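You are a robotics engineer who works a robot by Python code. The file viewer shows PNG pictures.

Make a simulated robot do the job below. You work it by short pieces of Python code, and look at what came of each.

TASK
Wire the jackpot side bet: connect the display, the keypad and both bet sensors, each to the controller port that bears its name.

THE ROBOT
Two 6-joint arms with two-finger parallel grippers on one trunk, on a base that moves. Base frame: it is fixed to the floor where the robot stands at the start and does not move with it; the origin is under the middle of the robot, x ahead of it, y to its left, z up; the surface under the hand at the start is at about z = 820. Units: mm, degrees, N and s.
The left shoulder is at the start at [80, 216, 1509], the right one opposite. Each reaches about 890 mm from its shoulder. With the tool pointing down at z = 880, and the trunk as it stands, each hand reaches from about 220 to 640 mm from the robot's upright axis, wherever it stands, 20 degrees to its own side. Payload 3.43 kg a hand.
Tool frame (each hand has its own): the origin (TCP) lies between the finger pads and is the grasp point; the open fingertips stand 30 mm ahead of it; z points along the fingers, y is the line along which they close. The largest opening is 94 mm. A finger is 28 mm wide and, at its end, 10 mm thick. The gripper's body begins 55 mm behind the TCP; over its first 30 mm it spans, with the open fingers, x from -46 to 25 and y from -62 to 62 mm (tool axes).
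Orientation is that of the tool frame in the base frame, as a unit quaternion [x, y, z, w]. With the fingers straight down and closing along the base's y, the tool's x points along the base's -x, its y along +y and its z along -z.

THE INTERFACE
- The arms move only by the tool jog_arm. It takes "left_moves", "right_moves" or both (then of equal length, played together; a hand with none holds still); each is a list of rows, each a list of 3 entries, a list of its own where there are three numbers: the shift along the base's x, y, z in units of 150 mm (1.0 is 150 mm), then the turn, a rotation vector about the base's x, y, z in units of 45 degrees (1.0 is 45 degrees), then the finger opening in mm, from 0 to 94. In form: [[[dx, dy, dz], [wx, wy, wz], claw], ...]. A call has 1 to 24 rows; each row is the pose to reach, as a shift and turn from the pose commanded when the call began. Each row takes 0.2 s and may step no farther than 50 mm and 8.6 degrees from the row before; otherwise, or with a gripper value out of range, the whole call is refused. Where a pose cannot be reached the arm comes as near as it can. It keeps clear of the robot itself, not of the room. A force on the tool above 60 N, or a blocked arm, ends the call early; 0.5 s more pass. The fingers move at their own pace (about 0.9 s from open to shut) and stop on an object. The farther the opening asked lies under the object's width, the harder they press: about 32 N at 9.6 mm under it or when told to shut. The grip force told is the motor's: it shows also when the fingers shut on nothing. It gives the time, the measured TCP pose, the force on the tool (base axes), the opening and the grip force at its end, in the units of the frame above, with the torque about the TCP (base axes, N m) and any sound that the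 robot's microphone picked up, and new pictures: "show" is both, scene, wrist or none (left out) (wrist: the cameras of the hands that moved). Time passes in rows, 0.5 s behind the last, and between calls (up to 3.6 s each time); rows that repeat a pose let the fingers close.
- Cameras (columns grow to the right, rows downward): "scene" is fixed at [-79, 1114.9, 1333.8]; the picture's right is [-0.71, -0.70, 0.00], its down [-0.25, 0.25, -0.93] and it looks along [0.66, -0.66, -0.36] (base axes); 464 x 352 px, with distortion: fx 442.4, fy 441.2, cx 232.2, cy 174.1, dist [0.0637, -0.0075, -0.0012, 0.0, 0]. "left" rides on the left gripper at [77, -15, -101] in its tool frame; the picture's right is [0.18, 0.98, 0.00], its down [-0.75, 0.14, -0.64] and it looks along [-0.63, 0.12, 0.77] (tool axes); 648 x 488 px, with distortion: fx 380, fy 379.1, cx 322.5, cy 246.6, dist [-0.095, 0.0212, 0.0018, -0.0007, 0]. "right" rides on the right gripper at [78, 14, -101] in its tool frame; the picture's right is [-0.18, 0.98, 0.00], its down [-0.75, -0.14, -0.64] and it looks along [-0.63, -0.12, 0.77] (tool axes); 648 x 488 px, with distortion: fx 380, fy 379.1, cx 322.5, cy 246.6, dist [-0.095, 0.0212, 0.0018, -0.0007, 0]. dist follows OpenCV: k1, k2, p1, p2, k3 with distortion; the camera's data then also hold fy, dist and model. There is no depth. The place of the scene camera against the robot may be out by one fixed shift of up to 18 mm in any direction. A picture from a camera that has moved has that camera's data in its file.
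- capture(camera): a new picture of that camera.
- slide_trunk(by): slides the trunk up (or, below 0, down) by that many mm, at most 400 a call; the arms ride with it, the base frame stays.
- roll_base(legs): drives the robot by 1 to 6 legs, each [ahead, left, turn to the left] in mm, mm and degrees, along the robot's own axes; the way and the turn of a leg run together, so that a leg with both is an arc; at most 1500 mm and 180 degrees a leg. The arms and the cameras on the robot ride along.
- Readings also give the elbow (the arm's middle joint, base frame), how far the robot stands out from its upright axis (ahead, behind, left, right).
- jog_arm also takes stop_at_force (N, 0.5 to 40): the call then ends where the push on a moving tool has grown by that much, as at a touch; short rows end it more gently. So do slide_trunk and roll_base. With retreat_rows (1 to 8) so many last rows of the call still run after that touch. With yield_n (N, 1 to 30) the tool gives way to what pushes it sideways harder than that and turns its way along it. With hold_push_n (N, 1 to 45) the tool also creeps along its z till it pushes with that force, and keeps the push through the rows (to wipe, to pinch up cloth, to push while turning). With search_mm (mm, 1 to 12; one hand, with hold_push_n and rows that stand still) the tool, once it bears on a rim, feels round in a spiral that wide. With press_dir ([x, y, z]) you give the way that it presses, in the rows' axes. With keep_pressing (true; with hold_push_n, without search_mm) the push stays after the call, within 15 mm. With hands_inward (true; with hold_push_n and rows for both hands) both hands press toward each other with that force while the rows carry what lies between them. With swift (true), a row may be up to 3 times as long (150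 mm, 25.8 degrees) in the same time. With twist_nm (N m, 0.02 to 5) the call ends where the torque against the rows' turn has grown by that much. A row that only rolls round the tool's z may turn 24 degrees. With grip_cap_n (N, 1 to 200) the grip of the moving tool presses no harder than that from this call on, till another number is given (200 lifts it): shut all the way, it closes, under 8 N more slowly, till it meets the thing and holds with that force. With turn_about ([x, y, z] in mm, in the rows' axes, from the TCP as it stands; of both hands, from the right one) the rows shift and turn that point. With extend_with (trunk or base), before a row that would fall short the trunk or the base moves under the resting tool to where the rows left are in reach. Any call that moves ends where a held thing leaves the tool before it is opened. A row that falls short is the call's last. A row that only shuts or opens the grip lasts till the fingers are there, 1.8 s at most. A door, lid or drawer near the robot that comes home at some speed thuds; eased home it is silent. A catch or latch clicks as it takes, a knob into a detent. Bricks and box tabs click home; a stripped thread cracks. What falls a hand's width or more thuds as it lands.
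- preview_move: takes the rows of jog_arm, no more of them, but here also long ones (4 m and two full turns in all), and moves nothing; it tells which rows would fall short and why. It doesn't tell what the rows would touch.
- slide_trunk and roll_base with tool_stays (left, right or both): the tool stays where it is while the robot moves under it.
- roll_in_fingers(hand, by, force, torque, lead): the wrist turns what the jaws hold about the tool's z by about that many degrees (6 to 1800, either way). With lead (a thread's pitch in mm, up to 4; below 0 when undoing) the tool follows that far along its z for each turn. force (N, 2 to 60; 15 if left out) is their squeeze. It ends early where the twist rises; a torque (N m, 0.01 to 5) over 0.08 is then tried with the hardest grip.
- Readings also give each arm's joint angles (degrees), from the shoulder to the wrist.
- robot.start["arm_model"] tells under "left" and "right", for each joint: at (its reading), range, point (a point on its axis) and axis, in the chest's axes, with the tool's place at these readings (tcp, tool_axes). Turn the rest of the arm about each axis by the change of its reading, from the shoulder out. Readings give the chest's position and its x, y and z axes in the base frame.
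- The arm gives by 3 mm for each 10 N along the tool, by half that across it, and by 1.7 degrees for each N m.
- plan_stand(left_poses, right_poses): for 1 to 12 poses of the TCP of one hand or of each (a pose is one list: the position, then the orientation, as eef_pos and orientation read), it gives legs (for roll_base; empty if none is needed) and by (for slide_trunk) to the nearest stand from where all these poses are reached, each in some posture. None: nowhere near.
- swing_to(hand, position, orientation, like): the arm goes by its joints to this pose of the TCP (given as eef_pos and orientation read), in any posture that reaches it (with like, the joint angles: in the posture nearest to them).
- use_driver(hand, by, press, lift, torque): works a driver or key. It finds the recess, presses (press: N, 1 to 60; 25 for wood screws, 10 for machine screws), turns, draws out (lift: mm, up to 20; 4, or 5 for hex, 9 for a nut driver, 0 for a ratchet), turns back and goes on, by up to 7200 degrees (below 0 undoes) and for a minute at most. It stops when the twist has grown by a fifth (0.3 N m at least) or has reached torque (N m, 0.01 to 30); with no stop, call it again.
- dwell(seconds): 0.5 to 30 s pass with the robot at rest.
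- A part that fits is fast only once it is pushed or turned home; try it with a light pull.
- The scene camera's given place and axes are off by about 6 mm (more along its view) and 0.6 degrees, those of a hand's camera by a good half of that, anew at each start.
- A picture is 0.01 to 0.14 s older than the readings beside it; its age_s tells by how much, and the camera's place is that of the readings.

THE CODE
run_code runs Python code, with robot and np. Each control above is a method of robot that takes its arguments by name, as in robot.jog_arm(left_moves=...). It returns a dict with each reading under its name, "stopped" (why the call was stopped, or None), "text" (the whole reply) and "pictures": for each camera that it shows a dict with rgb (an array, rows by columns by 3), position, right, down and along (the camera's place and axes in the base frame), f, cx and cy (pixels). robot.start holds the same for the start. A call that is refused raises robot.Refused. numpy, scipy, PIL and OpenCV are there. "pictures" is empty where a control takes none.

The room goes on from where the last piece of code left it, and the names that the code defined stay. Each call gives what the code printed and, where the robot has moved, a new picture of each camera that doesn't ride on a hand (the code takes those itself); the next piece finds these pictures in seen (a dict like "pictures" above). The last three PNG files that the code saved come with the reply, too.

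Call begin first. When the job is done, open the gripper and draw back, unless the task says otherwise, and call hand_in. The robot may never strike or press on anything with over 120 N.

Request:
begin()

```text
The code runs in /workdir/runs/start0.
clock: 0.0
left_eef_pos: [307.9, 387.6, 999.6]
left_orientation: [0.0, 1.0, 0.0, 0.001]
left_wrist_force: [-1.1, -0.2, 0.6]
left_torque: [-0.01, 0.0, 0.0]
left_gripper_width: 94.2
left_grip_force: 0.0
left_joint angles: [37.0, -10.3, 0.0, 117.7, 0.0, -107.3, -36.9]
left_elbow: [60.8, 199.1, 1142.9]
right_eef_pos: [530.1, 77.4, 1123.2]
right_orientation: [0.0, 1.0, 0.0, 0.0]
right_wrist_force: [-0.9, -0.8, -0.5]
right_torque: [0.0, 0.0, 0.0]
right_gripper_width: 94.1
right_grip_force: 0.1
right_joint angles: [-33.0, 33.8, 0.0, 81.2, 0.0, -114.9, 33.0]
right_elbow: [273.5, -88.8, 1230.5]
trunk travel left (down, up): [-840.0, 0.0]
robot x, y, heading: [2.5, 2.7, -0.2]
stands out: [583.0, 332.0, 450.0, 312.0]
chest position: [0.1, 0.3, 1507.2]
chest axes: [[1.0, 0.0, -0.0002], [0.0, 1.0, -0.0001], [0.0002, 0.0001, 1.0]]
at 0 s; pictures: scene
```

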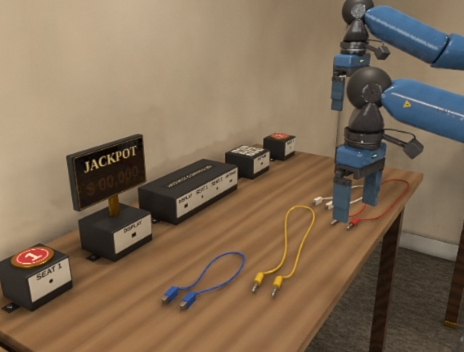

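```python
from PIL import Image
import cv2, json
print(robot.start.keys())
print(robot.start['arm_model'])
def save(p, name, s=1):
    im = Image.fromarray(np.asarray(p['rgb']).astype(np.uint8))
    if s!=1: im = im.resize((int(im.width*s), int(im.height*s)), Image.LANCZOS)
    im.save(name)
P={}
for c in ['scene','left','right']:
    r = robot.capture(camera=c)
    P[c]=r['pictures'][c]
    print({k:v for k,v in P[c].items() if k!='rgb'})
save(P['scene'],'scene.png',3)
save(P['left'],'left.png',2)
save(P['right'],'right.png',2)
print(r['text'])
```

```text
dict_keys(['stopped', 'text', 'clock', 'left_eef_pos', 'left_orientation', 'left_wrist_force', 'left_torque', 'left_gripper_width', 'left_grip_force', 'left_joint angles', 'left_elbow', 'right_eef_pos', 'right_orientation', 'right_wrist_force', 'right_torque', 'right_gripper_width', 'right_grip_force', 'right_joint angles', 'right_elbow', 'trunk travel left (down, up)', 'robot x, y, heading', 'stands out', 'chest position', 'chest axes', 'pictures', 'arm_model'])
{'left': {'at': [37.0, -10.32, 0.0, 117.74, 0.04, -107.34, -36.94], 'range': [[-107.0, 107.0], [-66.0, 124.0], [0.0, 0.0], [2.0, 147.0], [-164.0, 164.0], [-115.0, 115.0], [-172.0, 172.0]], 'point': [[79.7, 215.5, 102.1], [79.7, 215.5, 0.2], [64.2, 203.8, -106.7], [57.0, 198.4, -363.0], [143.3, 263.4, -367.8], [307.8, 387.4, -303.2], [307.9, 387.4, -373.2]], 'axis': [[-0.0002, -0.0001, 1.0], [0.6019, -0.7986, 0.0], [0.0, 0.0, 0.0], [0.6019, -0.7986, 0.0], [-0.7619, -0.5742, -0.2995], [0.6017, -0.7987, 0.0008], [-0.0017, -0.0003, 1.0]], 'slides': [False, False, False, False, False, False, False], 'tcp': [308.2, 387.4, -508.2], 'tool_axes': [[-1.0, -0.0008, -0.0017], [-0.0009, 1.0, 0.0003], [0.0017, 0.0003, -1.0]]}, 'right': {'at': [-33.04, 33.76, 0.0, 81.17, 0.0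, -114.86, 33.03], 'range': [[-107.0, 107.0], [-66.0, 124.0], [0.0, 0.0], [2.0, 147.0], [-164.0, 164.0], [-115.0, 115.0], [-172.0, 172.0]], 'point': [[79.7, -215.8, 102.1], [79.7, -215.8, 0.2], [130.4, -182.8, -90.2], [274.4, -89.2, -280.5], [364.7, -30.4, -271.2], [528.9, 76.4, -180.2], [528.9, 76.4, -250.2]], 'axis': [[0.0002, 0.0001, -1.0], [0.5452, -0.8383, 0.0], [0.0, 0.0, 0.0], [0.5452, -0.8383, 0.0], [0.7601, 0.4944, 0.4216], [0.5452, -0.8383, 0.0001], [0.0011, 0.0007, -1.0]], 'slides': [False, False, False, False, False, False, False], 'tcp': [529.1, 76.5, -385.2], 'tool_axes': [[-1.0, -0.0001, -0.0011], [-0.0001, 1.0, 0.0007], [0.0011, 0.0007, -1.0]]}}
{'position': array([ -79. , 1114.9, 1333.8]), 'right': array([-0.7117, -0.7025,  0.    ]), 'down': array([-0.2516,  0.2549, -0.9337]), 'along': array([ 0.6559, -0.6645, -0.3581]), 'f': 442.4, 'cx': 232.2, 'cy': 174.1, 'fy': 441.2, 'dist': array([ 0.0637, -0.0075, -0.0012,  0.    ,  0.    ]), 'model': 'radial', 'age_s': 0.1}
{'position': array([ 232.7,  374.5, 1100.1]), 'right': array([-1.846e-01,  9.828e-01, -4.000e-04]), 'down': array([0.7529, 0.1417, 0.6426]), 'along': array([ 0.6316,  0.1183, -0.7662]), 'f': 380.0, 'cx': 322.5, 'cy': 246.6, 'fy': 379.1, 'dist': array([-0.095 ,  0.0212,  0.0018, -0.0007,  0.    ]), 'model': 'radial', 'age_s': 0.119}
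{'position': array([ 451.4,   92.3, 1224.7]), 'right': array([1.836e-01, 9.830e-01, 7.000e-04]), 'down': array([ 0.7537, -0.1413,  0.6418]), 'along': array([ 0.631 , -0.1174, -0.7669]), 'f': 380.0, 'cx': 322.5, 'cy': 246.6, 'fy': 379.1, 'dist': array([-0.095 ,  0.0212,  0.0018, -0.0007,  0.    ]), 'model': 'radial', 'age_s': 0.119}
taken
at 0 s; pictures: scene.png, left.png, right.png
```

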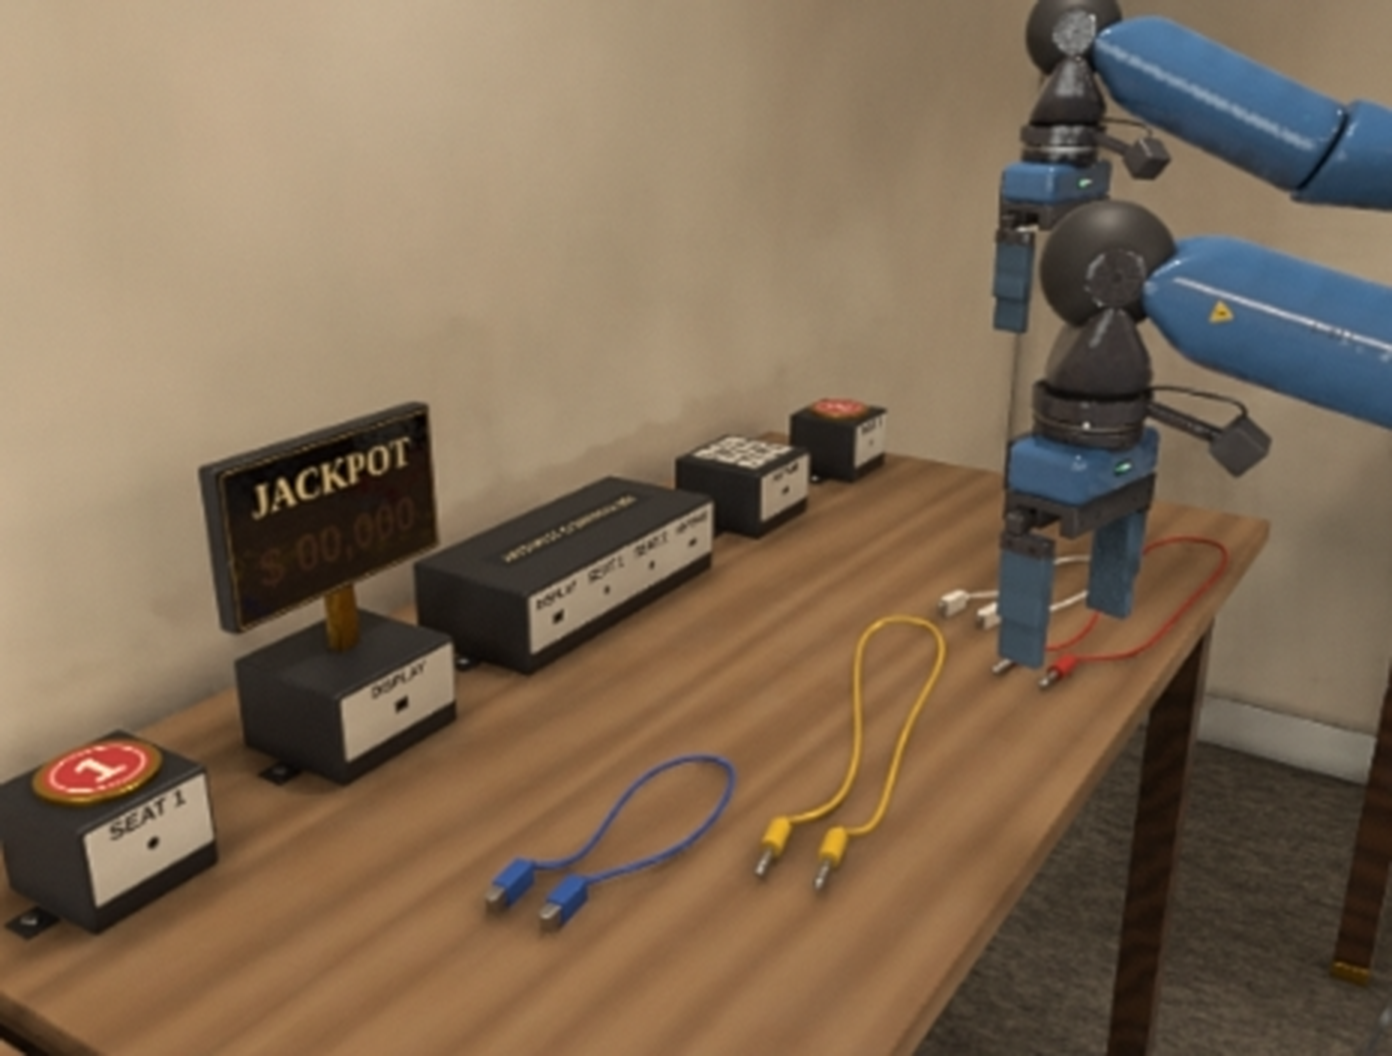

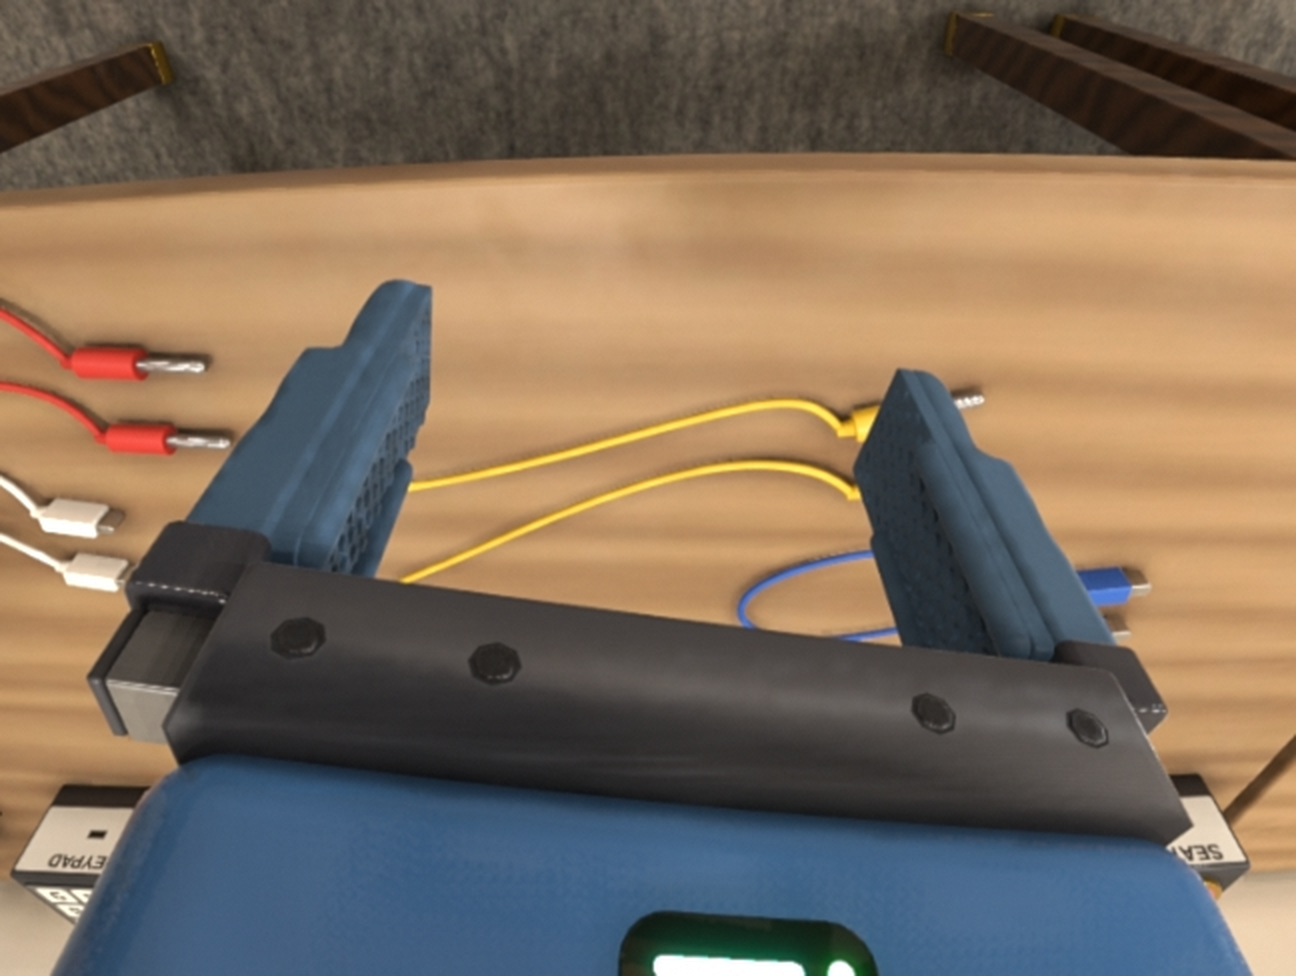

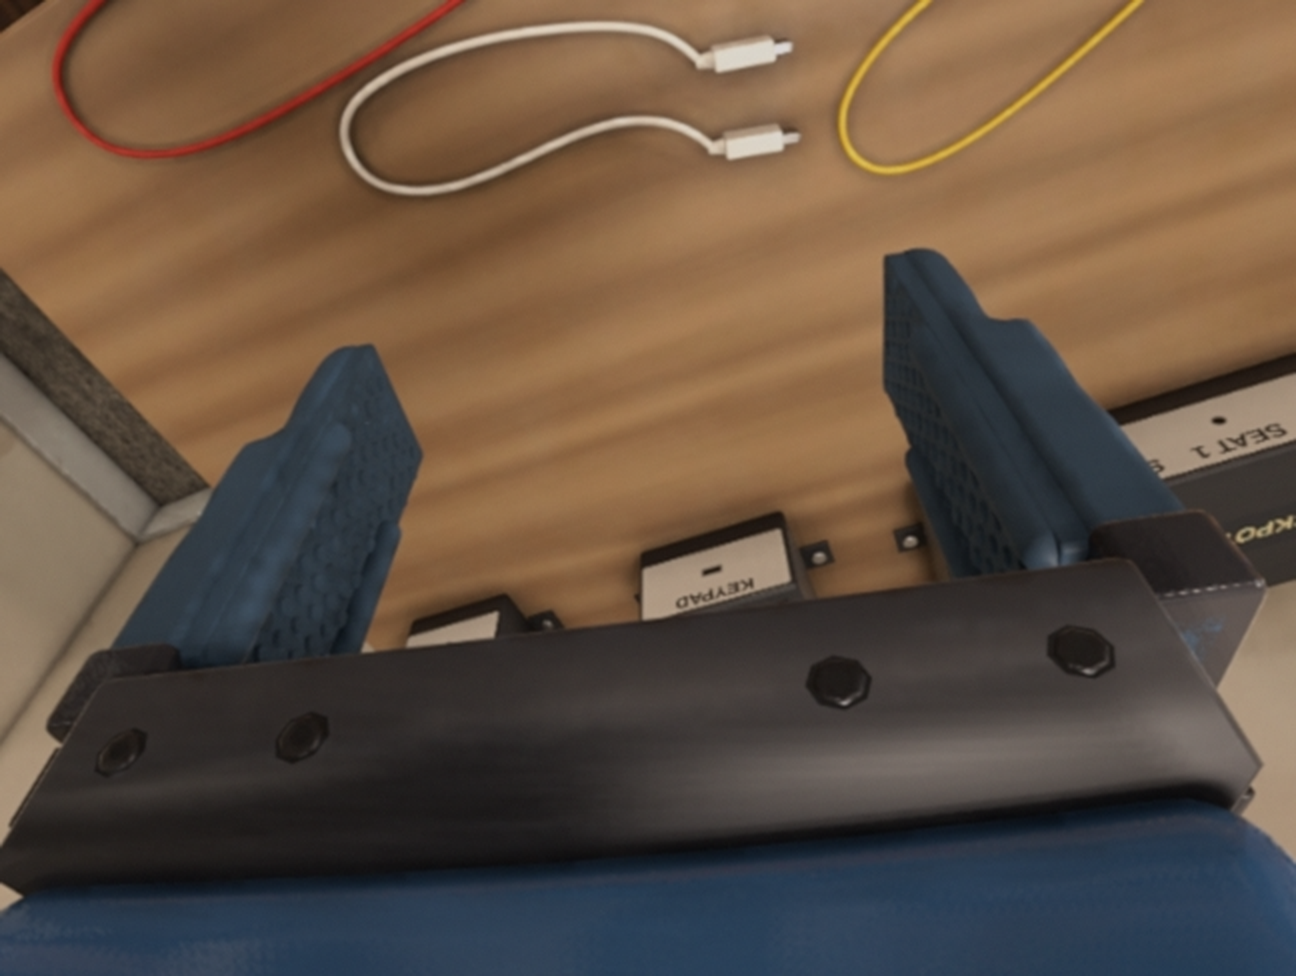

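```python
from scipy.spatial.transform import Rotation as Rot
np.set_printoptions(precision=1, suppress=True, linewidth=150)
def Kof(p): return np.array([[p['f'],0,p['cx']],[0,p.get('fy',p['f']),p['cy']],[0,0,1.]])
def Rof(p): return np.stack([p['right'],p['down'],p['along']],1)
def ray(p,u,v):
    n=cv2.undistortPointsIter(np.array([[[u,v]]],float),Kof(p),np.array(p['dist'],float),None,None,(3,50,1e-9))[0,0]
    d=Rof(p)@np.array([n[0],n[1],1.]); return np.array(p['position'],float), d/np.linalg.norm(d)
def hit(p,u,v,z=820):
    o,d=ray(p,u,v); return o+d*(z-o[2])/d[2]
def hitplane(p,u,v,p0,n):
    o,d=ray(p,u,v); return o+d*np.dot(np.array(p0)-o,n)/np.dot(d,n)
def proj(p,X):
    X=np.atleast_2d(np.array(X,float)); c=(X-p['position'])@Rof(p)
    uv,_=cv2.projectPoints(c,np.zeros(3),np.zeros(3),Kof(p),np.array(p['dist'],float)); return uv[:,0].squeeze()
def tri(obs):
    A=np.zeros((3,3));b=np.zeros(3);rs=[]
    for p,u,v in obs:
        o,d=ray(p,u,v);M=np.eye(3)-np.outer(d,d);A+=M;b+=M@o;rs.append((o,M))
    X=np.linalg.solve(A,b); return X,np.array([np.linalg.norm(M@(X-o)) for o,M in rs])
S,L,R=P['scene'],P['left'],P['right']
for n,(u,v) in dict(blue1=(515,878),blue2=(565,900),y1=(775,835),y2=(832,845),w1=(955,602),w2=(990,612),r2=(1063,668)).items(): print(n,hit(S,u/3,v/3,826))
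for n,(u,v) in dict(seat1L=(97,932),seat1R=(216,864),dispL=(346,783),dispR=(456,718),ctlL=(530,673),ctlR=(713,566),keyL=(760,538),keyR=(807,511),s2L=(853,483),s2R=(885,463),tabcorner=(1268,522),tabedge=(925,1050),tabfar=(770,433),tableft=(0,990)).items(): print(n,hit(S,u/3,v/3,820))
print('left')
for n,(u,v) in dict(r1=(108,362),r1tip=(207,366),r2=(140,438),r2tip=(230,442),w1=(72,516),w2=(95,571),b=(1105,586),e1=(0,205),e2=(650,155),e3=(1290,160)).items(): print(n,hit(L,u/2,v/2,826))
print('right')
for n,(u,v) in dict(w1=(745,52),w2=(755,142),k1=(783,512),k2=(641,550),c1=(1115,408),c2=(1295,355)).items(): print(n,hit(R,u/2,v/2,822))
print(tri([(S,785/3,490/3),(L,97/2,833/2),(R,712/2,570/2)]))
print(tri([(S,607/3,590/3),(R,1218/2,421/2)]))
print(tri([(S,955/3,602/3),(L,95/2,571/2),(R,755/2,142/2)]))
```

```text
blue1 [493.6 696.6 826. ]
blue2 [454.3 689.  826. ]
y1 [408.3 547.6 826. ]
y2 [374.5 529.8 826. ]
w1 [537.1 151.8 826. ]
w2 [502.1 148.  826. ]
r2 [398.4 200.1 826. ]
seat1L [636.9 895.2 820. ]
seat1R [649.9 815.3 820. ]
dispL [674.6 706.4 820. ]
dispR [695.6 596.8 820. ]
ctlL [713.9 509.  820. ]
ctlR [764.9 236.7 820. ]
keyL [782.4 147.6 820. ]
keyR [799.8  50.9 820. ]
s2L [822.2 -58.7 820. ]
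s2R [ 840.7 -144.6  820. ]
tabcorner [ 427.4 -267.7  820. ]
tabedge [228.8 631.6 820. ]
tabfar [1023.8 -139.4  820. ]
tableft [625.6 952.2 820. ]
left
r1 [428.4 177.  826. ]
r1tip [423.3 220.9 826. ]
r2 [468.6 181.9 826. ]
r2tip [463.4 224.7 826. ]
w1 [526.9 133.2 826. ]
w2 [567.5 133.8 826. ]
b [476.9 675.8 826. ]
e1 [363. 151. 826.]
e2 [307.  390.1 826. ]
e3 [258.  618.9 826. ]
right
w1 [521.4 128.  822. ]
w2 [564.2 128.3 822. ]
k1 [817.8 123.5 822. ]
k2 [836.   17.7 822. ]
c1 [767.3 346.5 822. ]
c2 [744.9 459.6 822. ]
(array([826.4,  70.2, 852.7]), array([12. ,  7.1,  6.2]))
(array([755.9, 391.2, 851.9]), array([7.6, 7.6]))
(array([562.6, 129.1, 818.8]), array([11.5,  9.5,  2.5]))
at 0 s; pictures: none, as the robot has not moved
```

```python
ST={'r':robot.start}
LOG=[]
def upd(r):
    ST['r']=r; return r
def pose(h):
    r=ST['r']; return np.array(r[h+'_eef_pos'],float), Rot.from_quat(r[h+'_orientation'])
R0=Rot.from_quat([0,1,0,0])
def ori(yaw,tilt=0,roll=0):
    # yaw: heading of the forward direction (tool -x when pointing down); tilt: fingers forward
    return Rot.from_euler('z',yaw,degrees=True)*Rot.from_euler('x',roll,degrees=True)*Rot.from_euler('y',-tilt,degrees=True)*R0
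OPEN={'left':94,'right':94}
def brief(r,hs=('left','right')):
    for h in hs:
        Rr=Rot.from_quat(r[h+'_orientation'])*R0.inv(); e=Rr.as_euler('ZXY',degrees=True)
        print(h,'pos',r[h+'_eef_pos'],'yaw/tilt/roll %.1f %.1f %.1f'%(e[0],-e[2],e[1]),'F',r[h+'_wrist_force'],'T',r[h+'_torque'],'w',r[h+'_gripper_width'],'gf',r[h+'_grip_force'],'J',r[h+'_joint angles'],'elb',r[h+'_elbow'])
    print('base',r['robot x, y, heading'],'chest',r['chest position'],'stopped:',r['stopped'],'t',r['clock'])
    for k in r:
        if 'sound' in k or 'heard' in k: print(k,r[k])
def mkrows(h,pos,Rt=None,op=None,step=40,astep=7,nmin=1):
    p0,r0=pose(h)
    if pos is None: pos=p0
    d=np.array(pos,float)-p0
    w=np.zeros(3) if Rt is None else (Rt*r0.inv()).as_rotvec(degrees=True)
    n=max(nmin,int(np.ceil(np.linalg.norm(d)/step)),int(np.ceil(np.linalg.norm(w)/astep)))
    op=OPEN[h] if op is None else op
    return [[(d*(i+1)/n/150).tolist(),(w*(i+1)/n/45).tolist(),float(op)] for i in range(n)]
def go(h,pos,Rt=None,op=None,step=40,astep=7,hold=1,quiet=False,**kw):
    while True:
        rows=mkrows(h,pos,Rt,op,step,astep)
        more=len(rows)+hold>24
        rows=rows[:22] if more else rows+[rows[-1]]*hold
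        if op is not None: OPEN[h]=op
        r=upd(robot.jog_arm(**{h+'_moves':rows},**kw))
        if not more or r['stopped']: break
    if not quiet or r['stopped']: brief(r,(h,))
    return r
def prev(h,pos,Rt=None):
    r=robot.preview_move(**{h+'_moves':mkrows(h,pos,Rt,None,80,14)}); print(r['text'])
SHOTS=[]
def shot(c,name=None,s=2,flip=True):
    p=robot.capture(camera=c)['pictures'][c]; p=dict(p); p['cam']=c
    if c!='scene': p['tcp']=pose(c)
    p['reading']=ST['r']
    SHOTS.append(p); p['id']=len(SHOTS)-1
    if name: save(p,name,s)
    print('shot',p['id'],c)
    return p
r=upd(robot.roll_base(legs=[[0,0,11.5],[40,230,0]]))
print(r['text'])
shot('left','left.png');shot('right','right.png')
```

```text
clock: 2.9
left_eef_pos: [222.1, 668.3, 1002.1]
left_orientation: [-0.097, 0.995, 0.002, 0.0]
left_wrist_force: [-0.1, -1.1, -0.1]
left_torque: [0.01, 0.02, -0.02]
left_gripper_width: 94.2
left_grip_force: 0.1
left_joint angles: [37.0, -10.3, 0.0, 117.8, 0.0, -107.4, -36.9]
left_elbow: [13.8, 433.3, 1143.4]
right_eef_pos: [498.4, 405.5, 1124.1]
right_orientation: [-0.097, 0.995, 0.002, 0.0]
right_wrist_force: [0.7, -0.4, 0.1]
right_torque: [-0.01, 0.0, 0.03]
right_gripper_width: 94.1
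right_grip_force: 0.1
right_joint angles: [-33.0, 33.8, 0.0, 81.2, 0.0, -114.9, 33.0]
right_elbow: [279.1, 198.4, 1228.2]
trunk travel left (down, up): [-840.0, 0.0]
robot x, y, heading: [-7.9, 229.3, 11.2]
stands out: [583.0, 354.0, 446.0, 378.0]
chest position: [-3.9, 228.5, 1508.5]
chest axes: [[0.981, 0.1941, 0.0001], [-0.1941, 0.981, 0.0033], [0.0005, -0.0033, 1.0]]
shot 0 left
shot 1 right
at 3 s; pictures: scene, left.png, right.png
```

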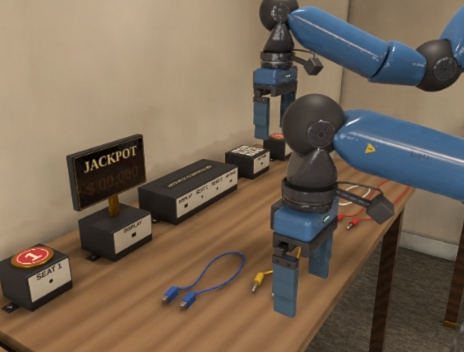

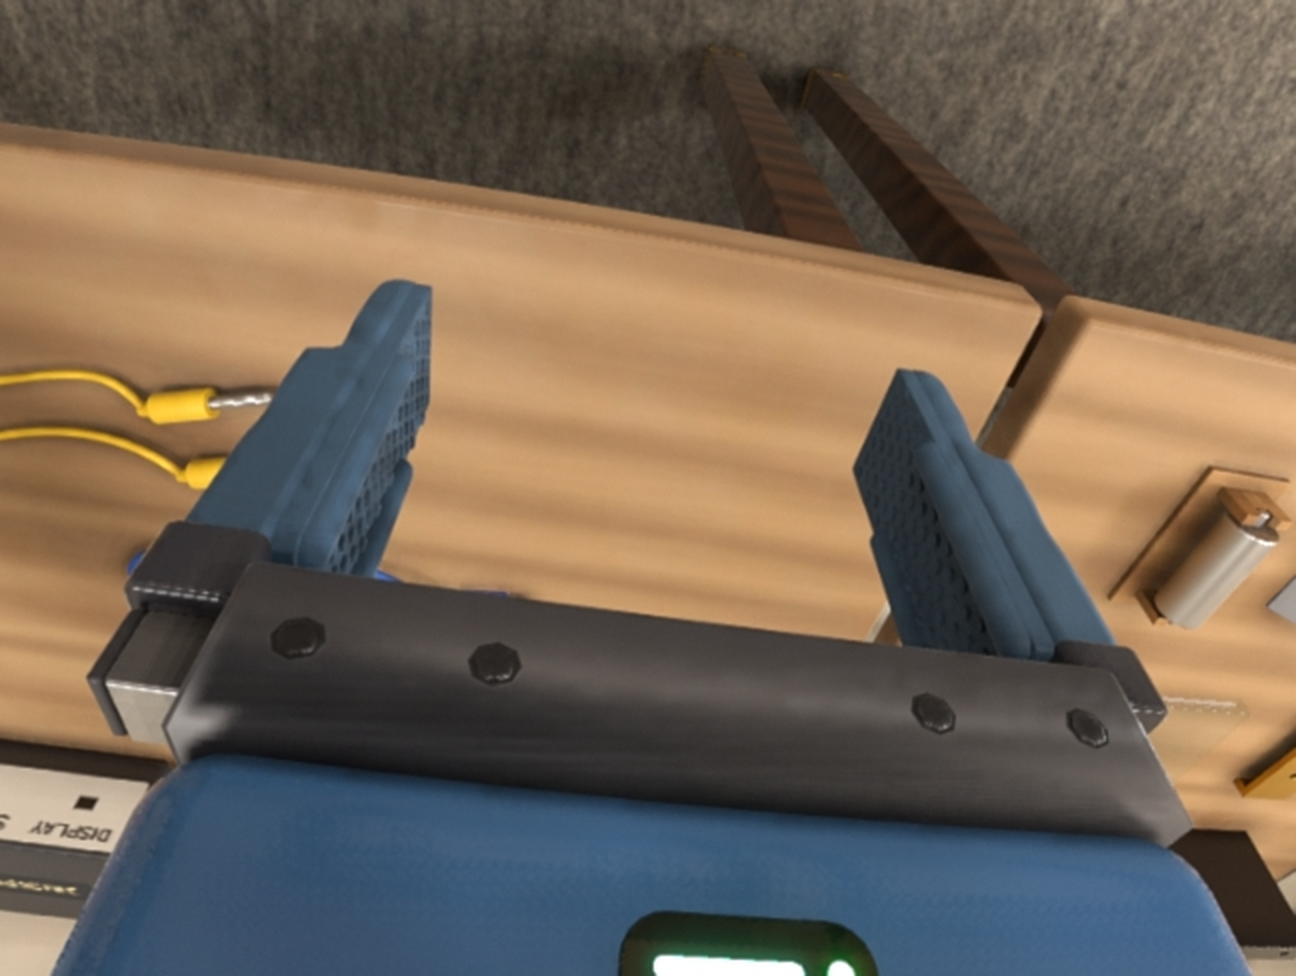

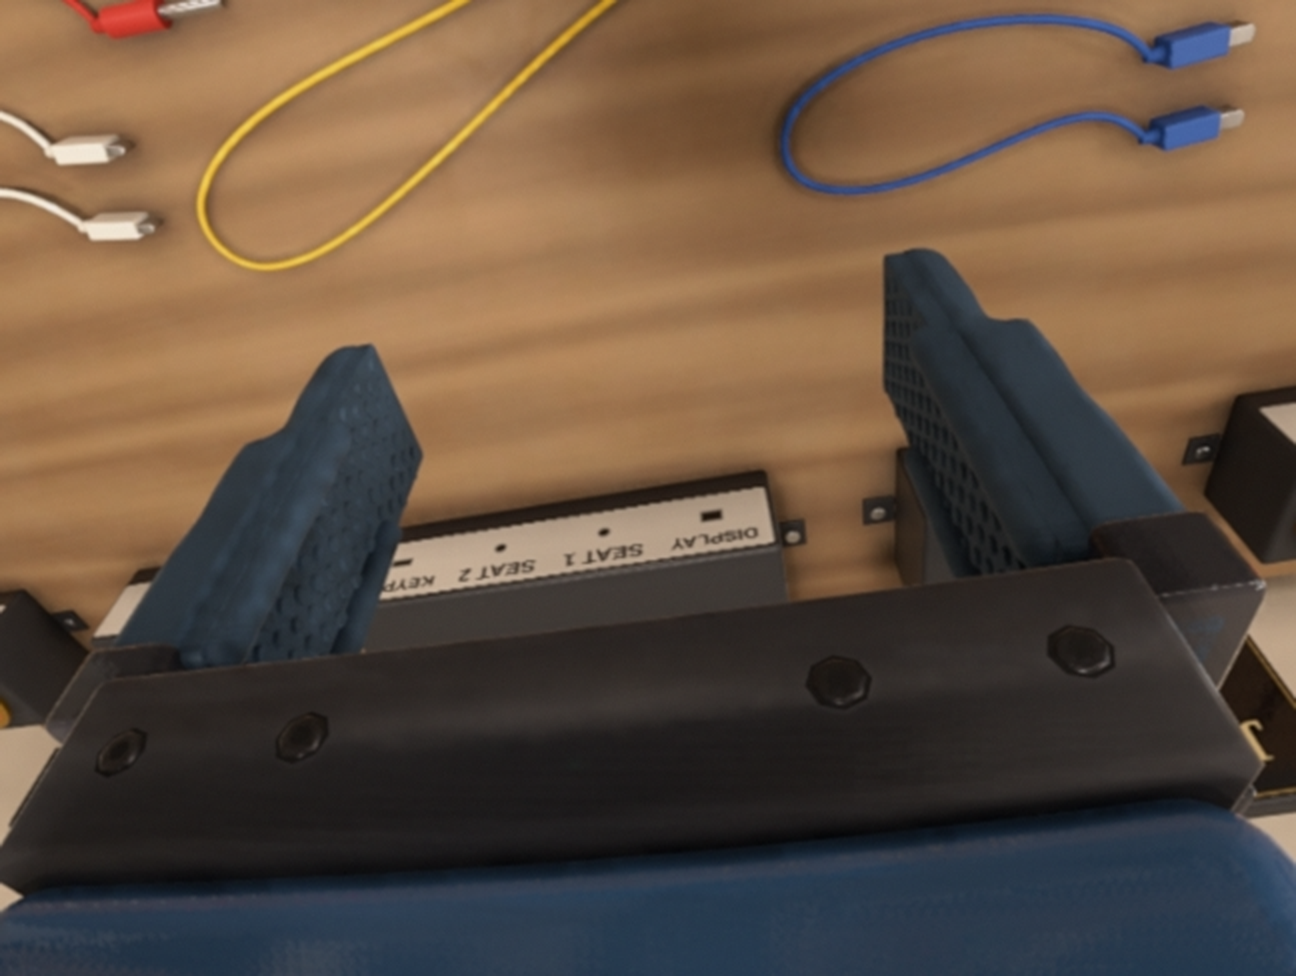

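```python
TH=11.5
A=np.array([np.cos(np.radians(TH)),np.sin(np.radians(TH)),0]);B=np.array([-A[1],A[0],0]);Z=np.array([0,0,1.])
def T(a,b,z): return a*A+b*B+z*Z
def iT(p): p=np.array(p,float); return np.stack([p@A,p@B,p@Z],-1)
r=upd(robot.dwell(seconds=1)); brief(r)
prev('right',T(600,50,1000),ori(TH,35))
prev('left',T(600,560,1000),ori(TH,35))
go('right',T(600,50,1000),ori(TH,35))
go('left',T(600,560,1000),ori(TH,35))
upd(robot.dwell(seconds=0.5))
shot('left','left.png');shot('right','right.png')
```

```text
left pos [221.2, 672.5, 1000.1] yaw/tilt/roll 11.3 0.1 -0.0 F [0.0, 0.4, -0.7] T [0.0, 0.01, -0.03] w 94.2 gf 0.1 J [37.0, -10.3, 0.0, 117.7, 0.0, -107.4, -36.9] elb [13.8, 433.3, 1143.4]
right pos [497.9, 411.8, 1122.6] yaw/tilt/roll 11.3 0.0 0.1 F [-0.1, 0.1, 0.4] T [-0.01, 0.01, 0.0] w 94.1 gf 0.1 J [-33.0, 33.8, 0.0, 81.2, 0.0, -114.9, 33.0] elb [279.3, 199.5, 1226.2]
base [-4.8, 233.4, 11.3] chest [-5.3, 234.3, 1507.5] stopped: None t 3.9
every row is in reach
every row is in reach
right pos [580.2, 167.6, 1000.7] yaw/tilt/roll 11.7 34.9 0.2 F [0.5, 0.4, 0.1] T [0.01, 0.01, -0.01] w 94.1 gf 0.1 J [-5.8, 1.7, 0.0, 98.9, -3.3, -65.9, 5.8] elb [161.3, 50.1, 1149.0]
base [-4.8, 233.4, 11.3] chest [-5.8, 232.3, 1508.1] stopped: None t 5.8
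left pos [477.4, 669.8, 996.8] yaw/tilt/roll 11.5 35.0 -0.0 F [-0.3, 0.4, -0.1] T [0.0, 0.06, -0.04] w 94.2 gf 0.0 J [18.2, 3.6, 0.0, 95.8, 11.3, -66.2, -19.5] elb [85.5, 488.9, 1146.7]
base [-4.8, 233.3, 11.3] chest [-5.1, 233.5, 1508.3] stopped: None t 7.9
shot 2 left
shot 3 right
at 8 s; pictures: scene, left.png, right.png
```

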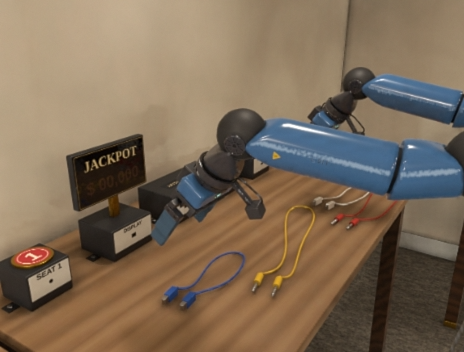

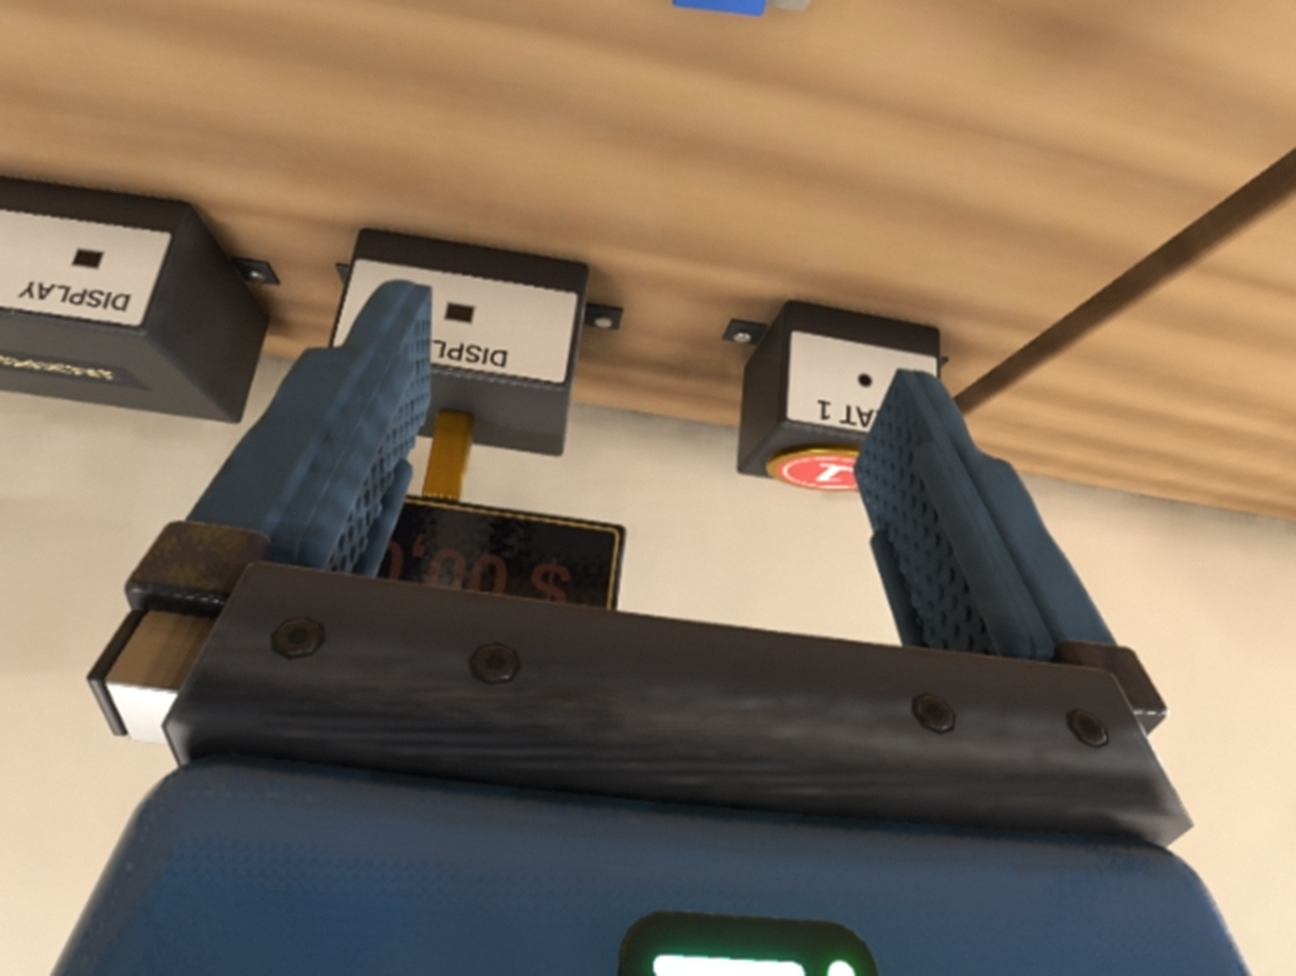

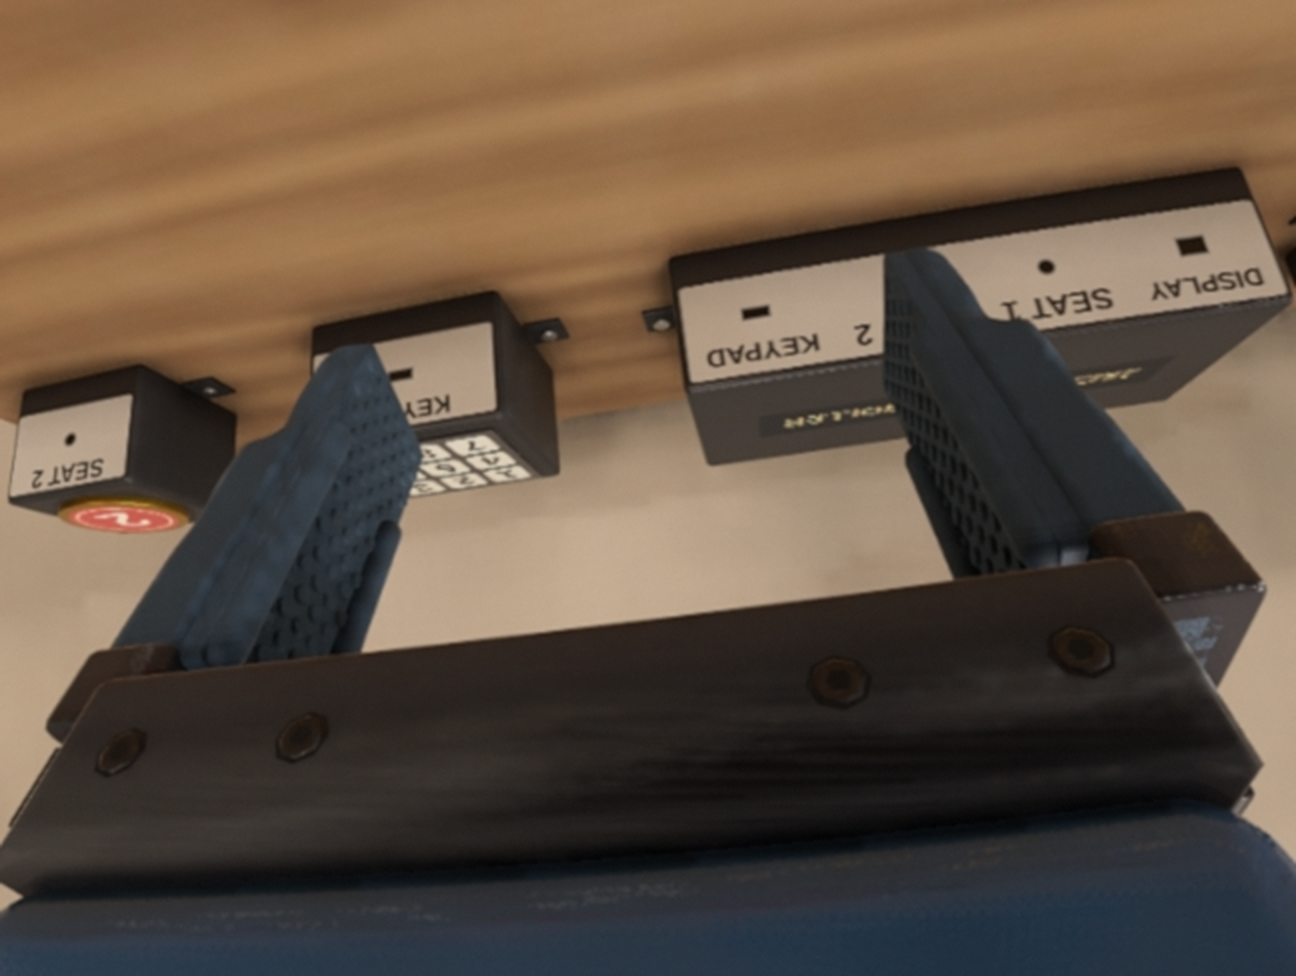

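```python
def view(h,a,b,z,yaw,tilt,roll=0):
    r=go(h,T(a,b,z),ori(TH+yaw,tilt,roll),quiet=True)
    r=upd(robot.dwell(seconds=0.7))
    p=shot(h); tp,tr=p['tcp']
    print('  tcp',iT(tp),'want',(a,b,z),'cam in tool',tr.inv().apply(p['position']-tp), 'along',np.round(tr.inv().apply(p['along'])*100,2), 'chest',r['chest position'])
    return p
def sheet(ps,name,cols=2,s=1,rows=(0,330)):
    ims=[np.asarray(p['rgb'])[rows[0]:rows[1]] for p in ps]
    while len(ims)%cols: ims.append(np.zeros_like(ims[0]))
    im=np.vstack([np.hstack(ims[i:i+cols]) for i in range(0,len(ims),cols)])
    im=Image.fromarray(im.astype(np.uint8))
    if s!=1: im=im.resize((int(im.width*s),int(im.height*s)),Image.LANCZOS)
    im.save(name)
for p in SHOTS:
    tp,tr=p['tcp'];print(iT(tp),tr.inv().apply(p['position']-tp))
ls=[view('left',*v) for v in [(660,700,940,0,38),(680,610,930,0,42),(680,500,930,0,40),(690,400,930,0,40),(640,420,980,-20,30),(660,560,960,25,35)]]
rs=[view('right',*v) for v in [(680,130,930,0,40),(680,260,930,10,40),(680,-40,930,0,42),(660,-180,940,-10,38),(640,-100,980,-25,32),(640,80,980,22,32)]]
sheet(ls,'left.png');sheet(rs,'right.png')
```

```text
[ 350.9  610.6 1002.1] [  76.9  -13.8 -100.8]
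[ 569.2  298.  1124.1] [  77.6   15.9 -100. ]
[601.7 561.3 996.4] [  76.9  -14.2 -100. ]
[ 601.1   49.4 1000.5] [  77.4   15.2 -101.5]
shot 4 left
  tcp [658.2 699.9 944.7] want (660, 700, 940) cam in tool [ 78.  -13.5 -98.6] along [-63.   12.   76.7] chest [-5.4, 232.5, 1508.6]
shot 5 left
  tcp [680.6 608.6 929.6] want (680, 610, 930) cam in tool [  76.3  -14.4 -100.8] along [-63.1  12.   76.7] chest [-5.3, 232.6, 1508.6]
shot 6 left
  tcp [678.1 500.5 932.3] want (680, 500, 930) cam in tool [ 77.2 -13.4 -99.1] along [-63.2  11.8  76.6] chest [-5.4, 232.8, 1508.6]
shot 7 left
  tcp [691.3 398.1 927.4] want (690, 400, 930) cam in tool [  76.2  -12.9 -100. ] along [-63.   11.7  76.8] chest [-5.3, 232.7, 1508.6]
shot 8 left
  tcp [639.4 422.6 981.1] want (640, 420, 980) cam in tool [ 76.6 -13.4 -99.9] along [-62.8  11.6  76.9] chest [-5.6, 232.4, 1507.9]
shot 9 left
  tcp [662. 560. 959.] want (660, 560, 960) cam in tool [  76.2  -13.7 -101.1] along [-63.1  11.7  76.7] chest [-5.5, 232.4, 1507.9]
shot 10 right
  tcp [681.9 130.5 929.4] want (680, 130, 930) cam in tool [  79.5   14.2 -101.3] along [-63.2 -11.8  76.6] chest [-4.8, 233.6, 1508.7]
shot 11 right
  tcp [679.4 257.3 932.6] want (680, 260, 930) cam in tool [  78.1   14.3 -102.5] along [-63.2 -11.8  76.6] chest [-4.7, 232.3, 1508.6]
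shot 12 right
  tcp [678.8 -38.3 926.3] want (680, -40, 930) cam in tool [  77.3   14.7 -102.9] along [-63.2 -11.8  76.6] chest [-6.3, 232.5, 1508.2]
shot 13 right
  tcp [ 660.3 -182.7  939.3] want (660, -180, 940) cam in tool [  77.9   16.4 -101.5] along [-63.1 -11.8  76.6] chest [-5.0, 232.3, 1507.9]
shot 14 right
  tcp [640.1 -98.5 982.4] want (640, -100, 980) cam in tool [  77.7   14.7 -100.4] along [-62.9 -11.9  76.8] chest [-4.9, 232.2, 1507.9]
shot 15 right
  tcp [640.   79.  979.7] want (640, 80, 980) cam in tool [  78.7   14.7 -102.2] along [-63.  -11.5  76.8] chest [-5.0, 232.3, 1507.9]
at 36 s; pictures: scene, left.png, right.png
```

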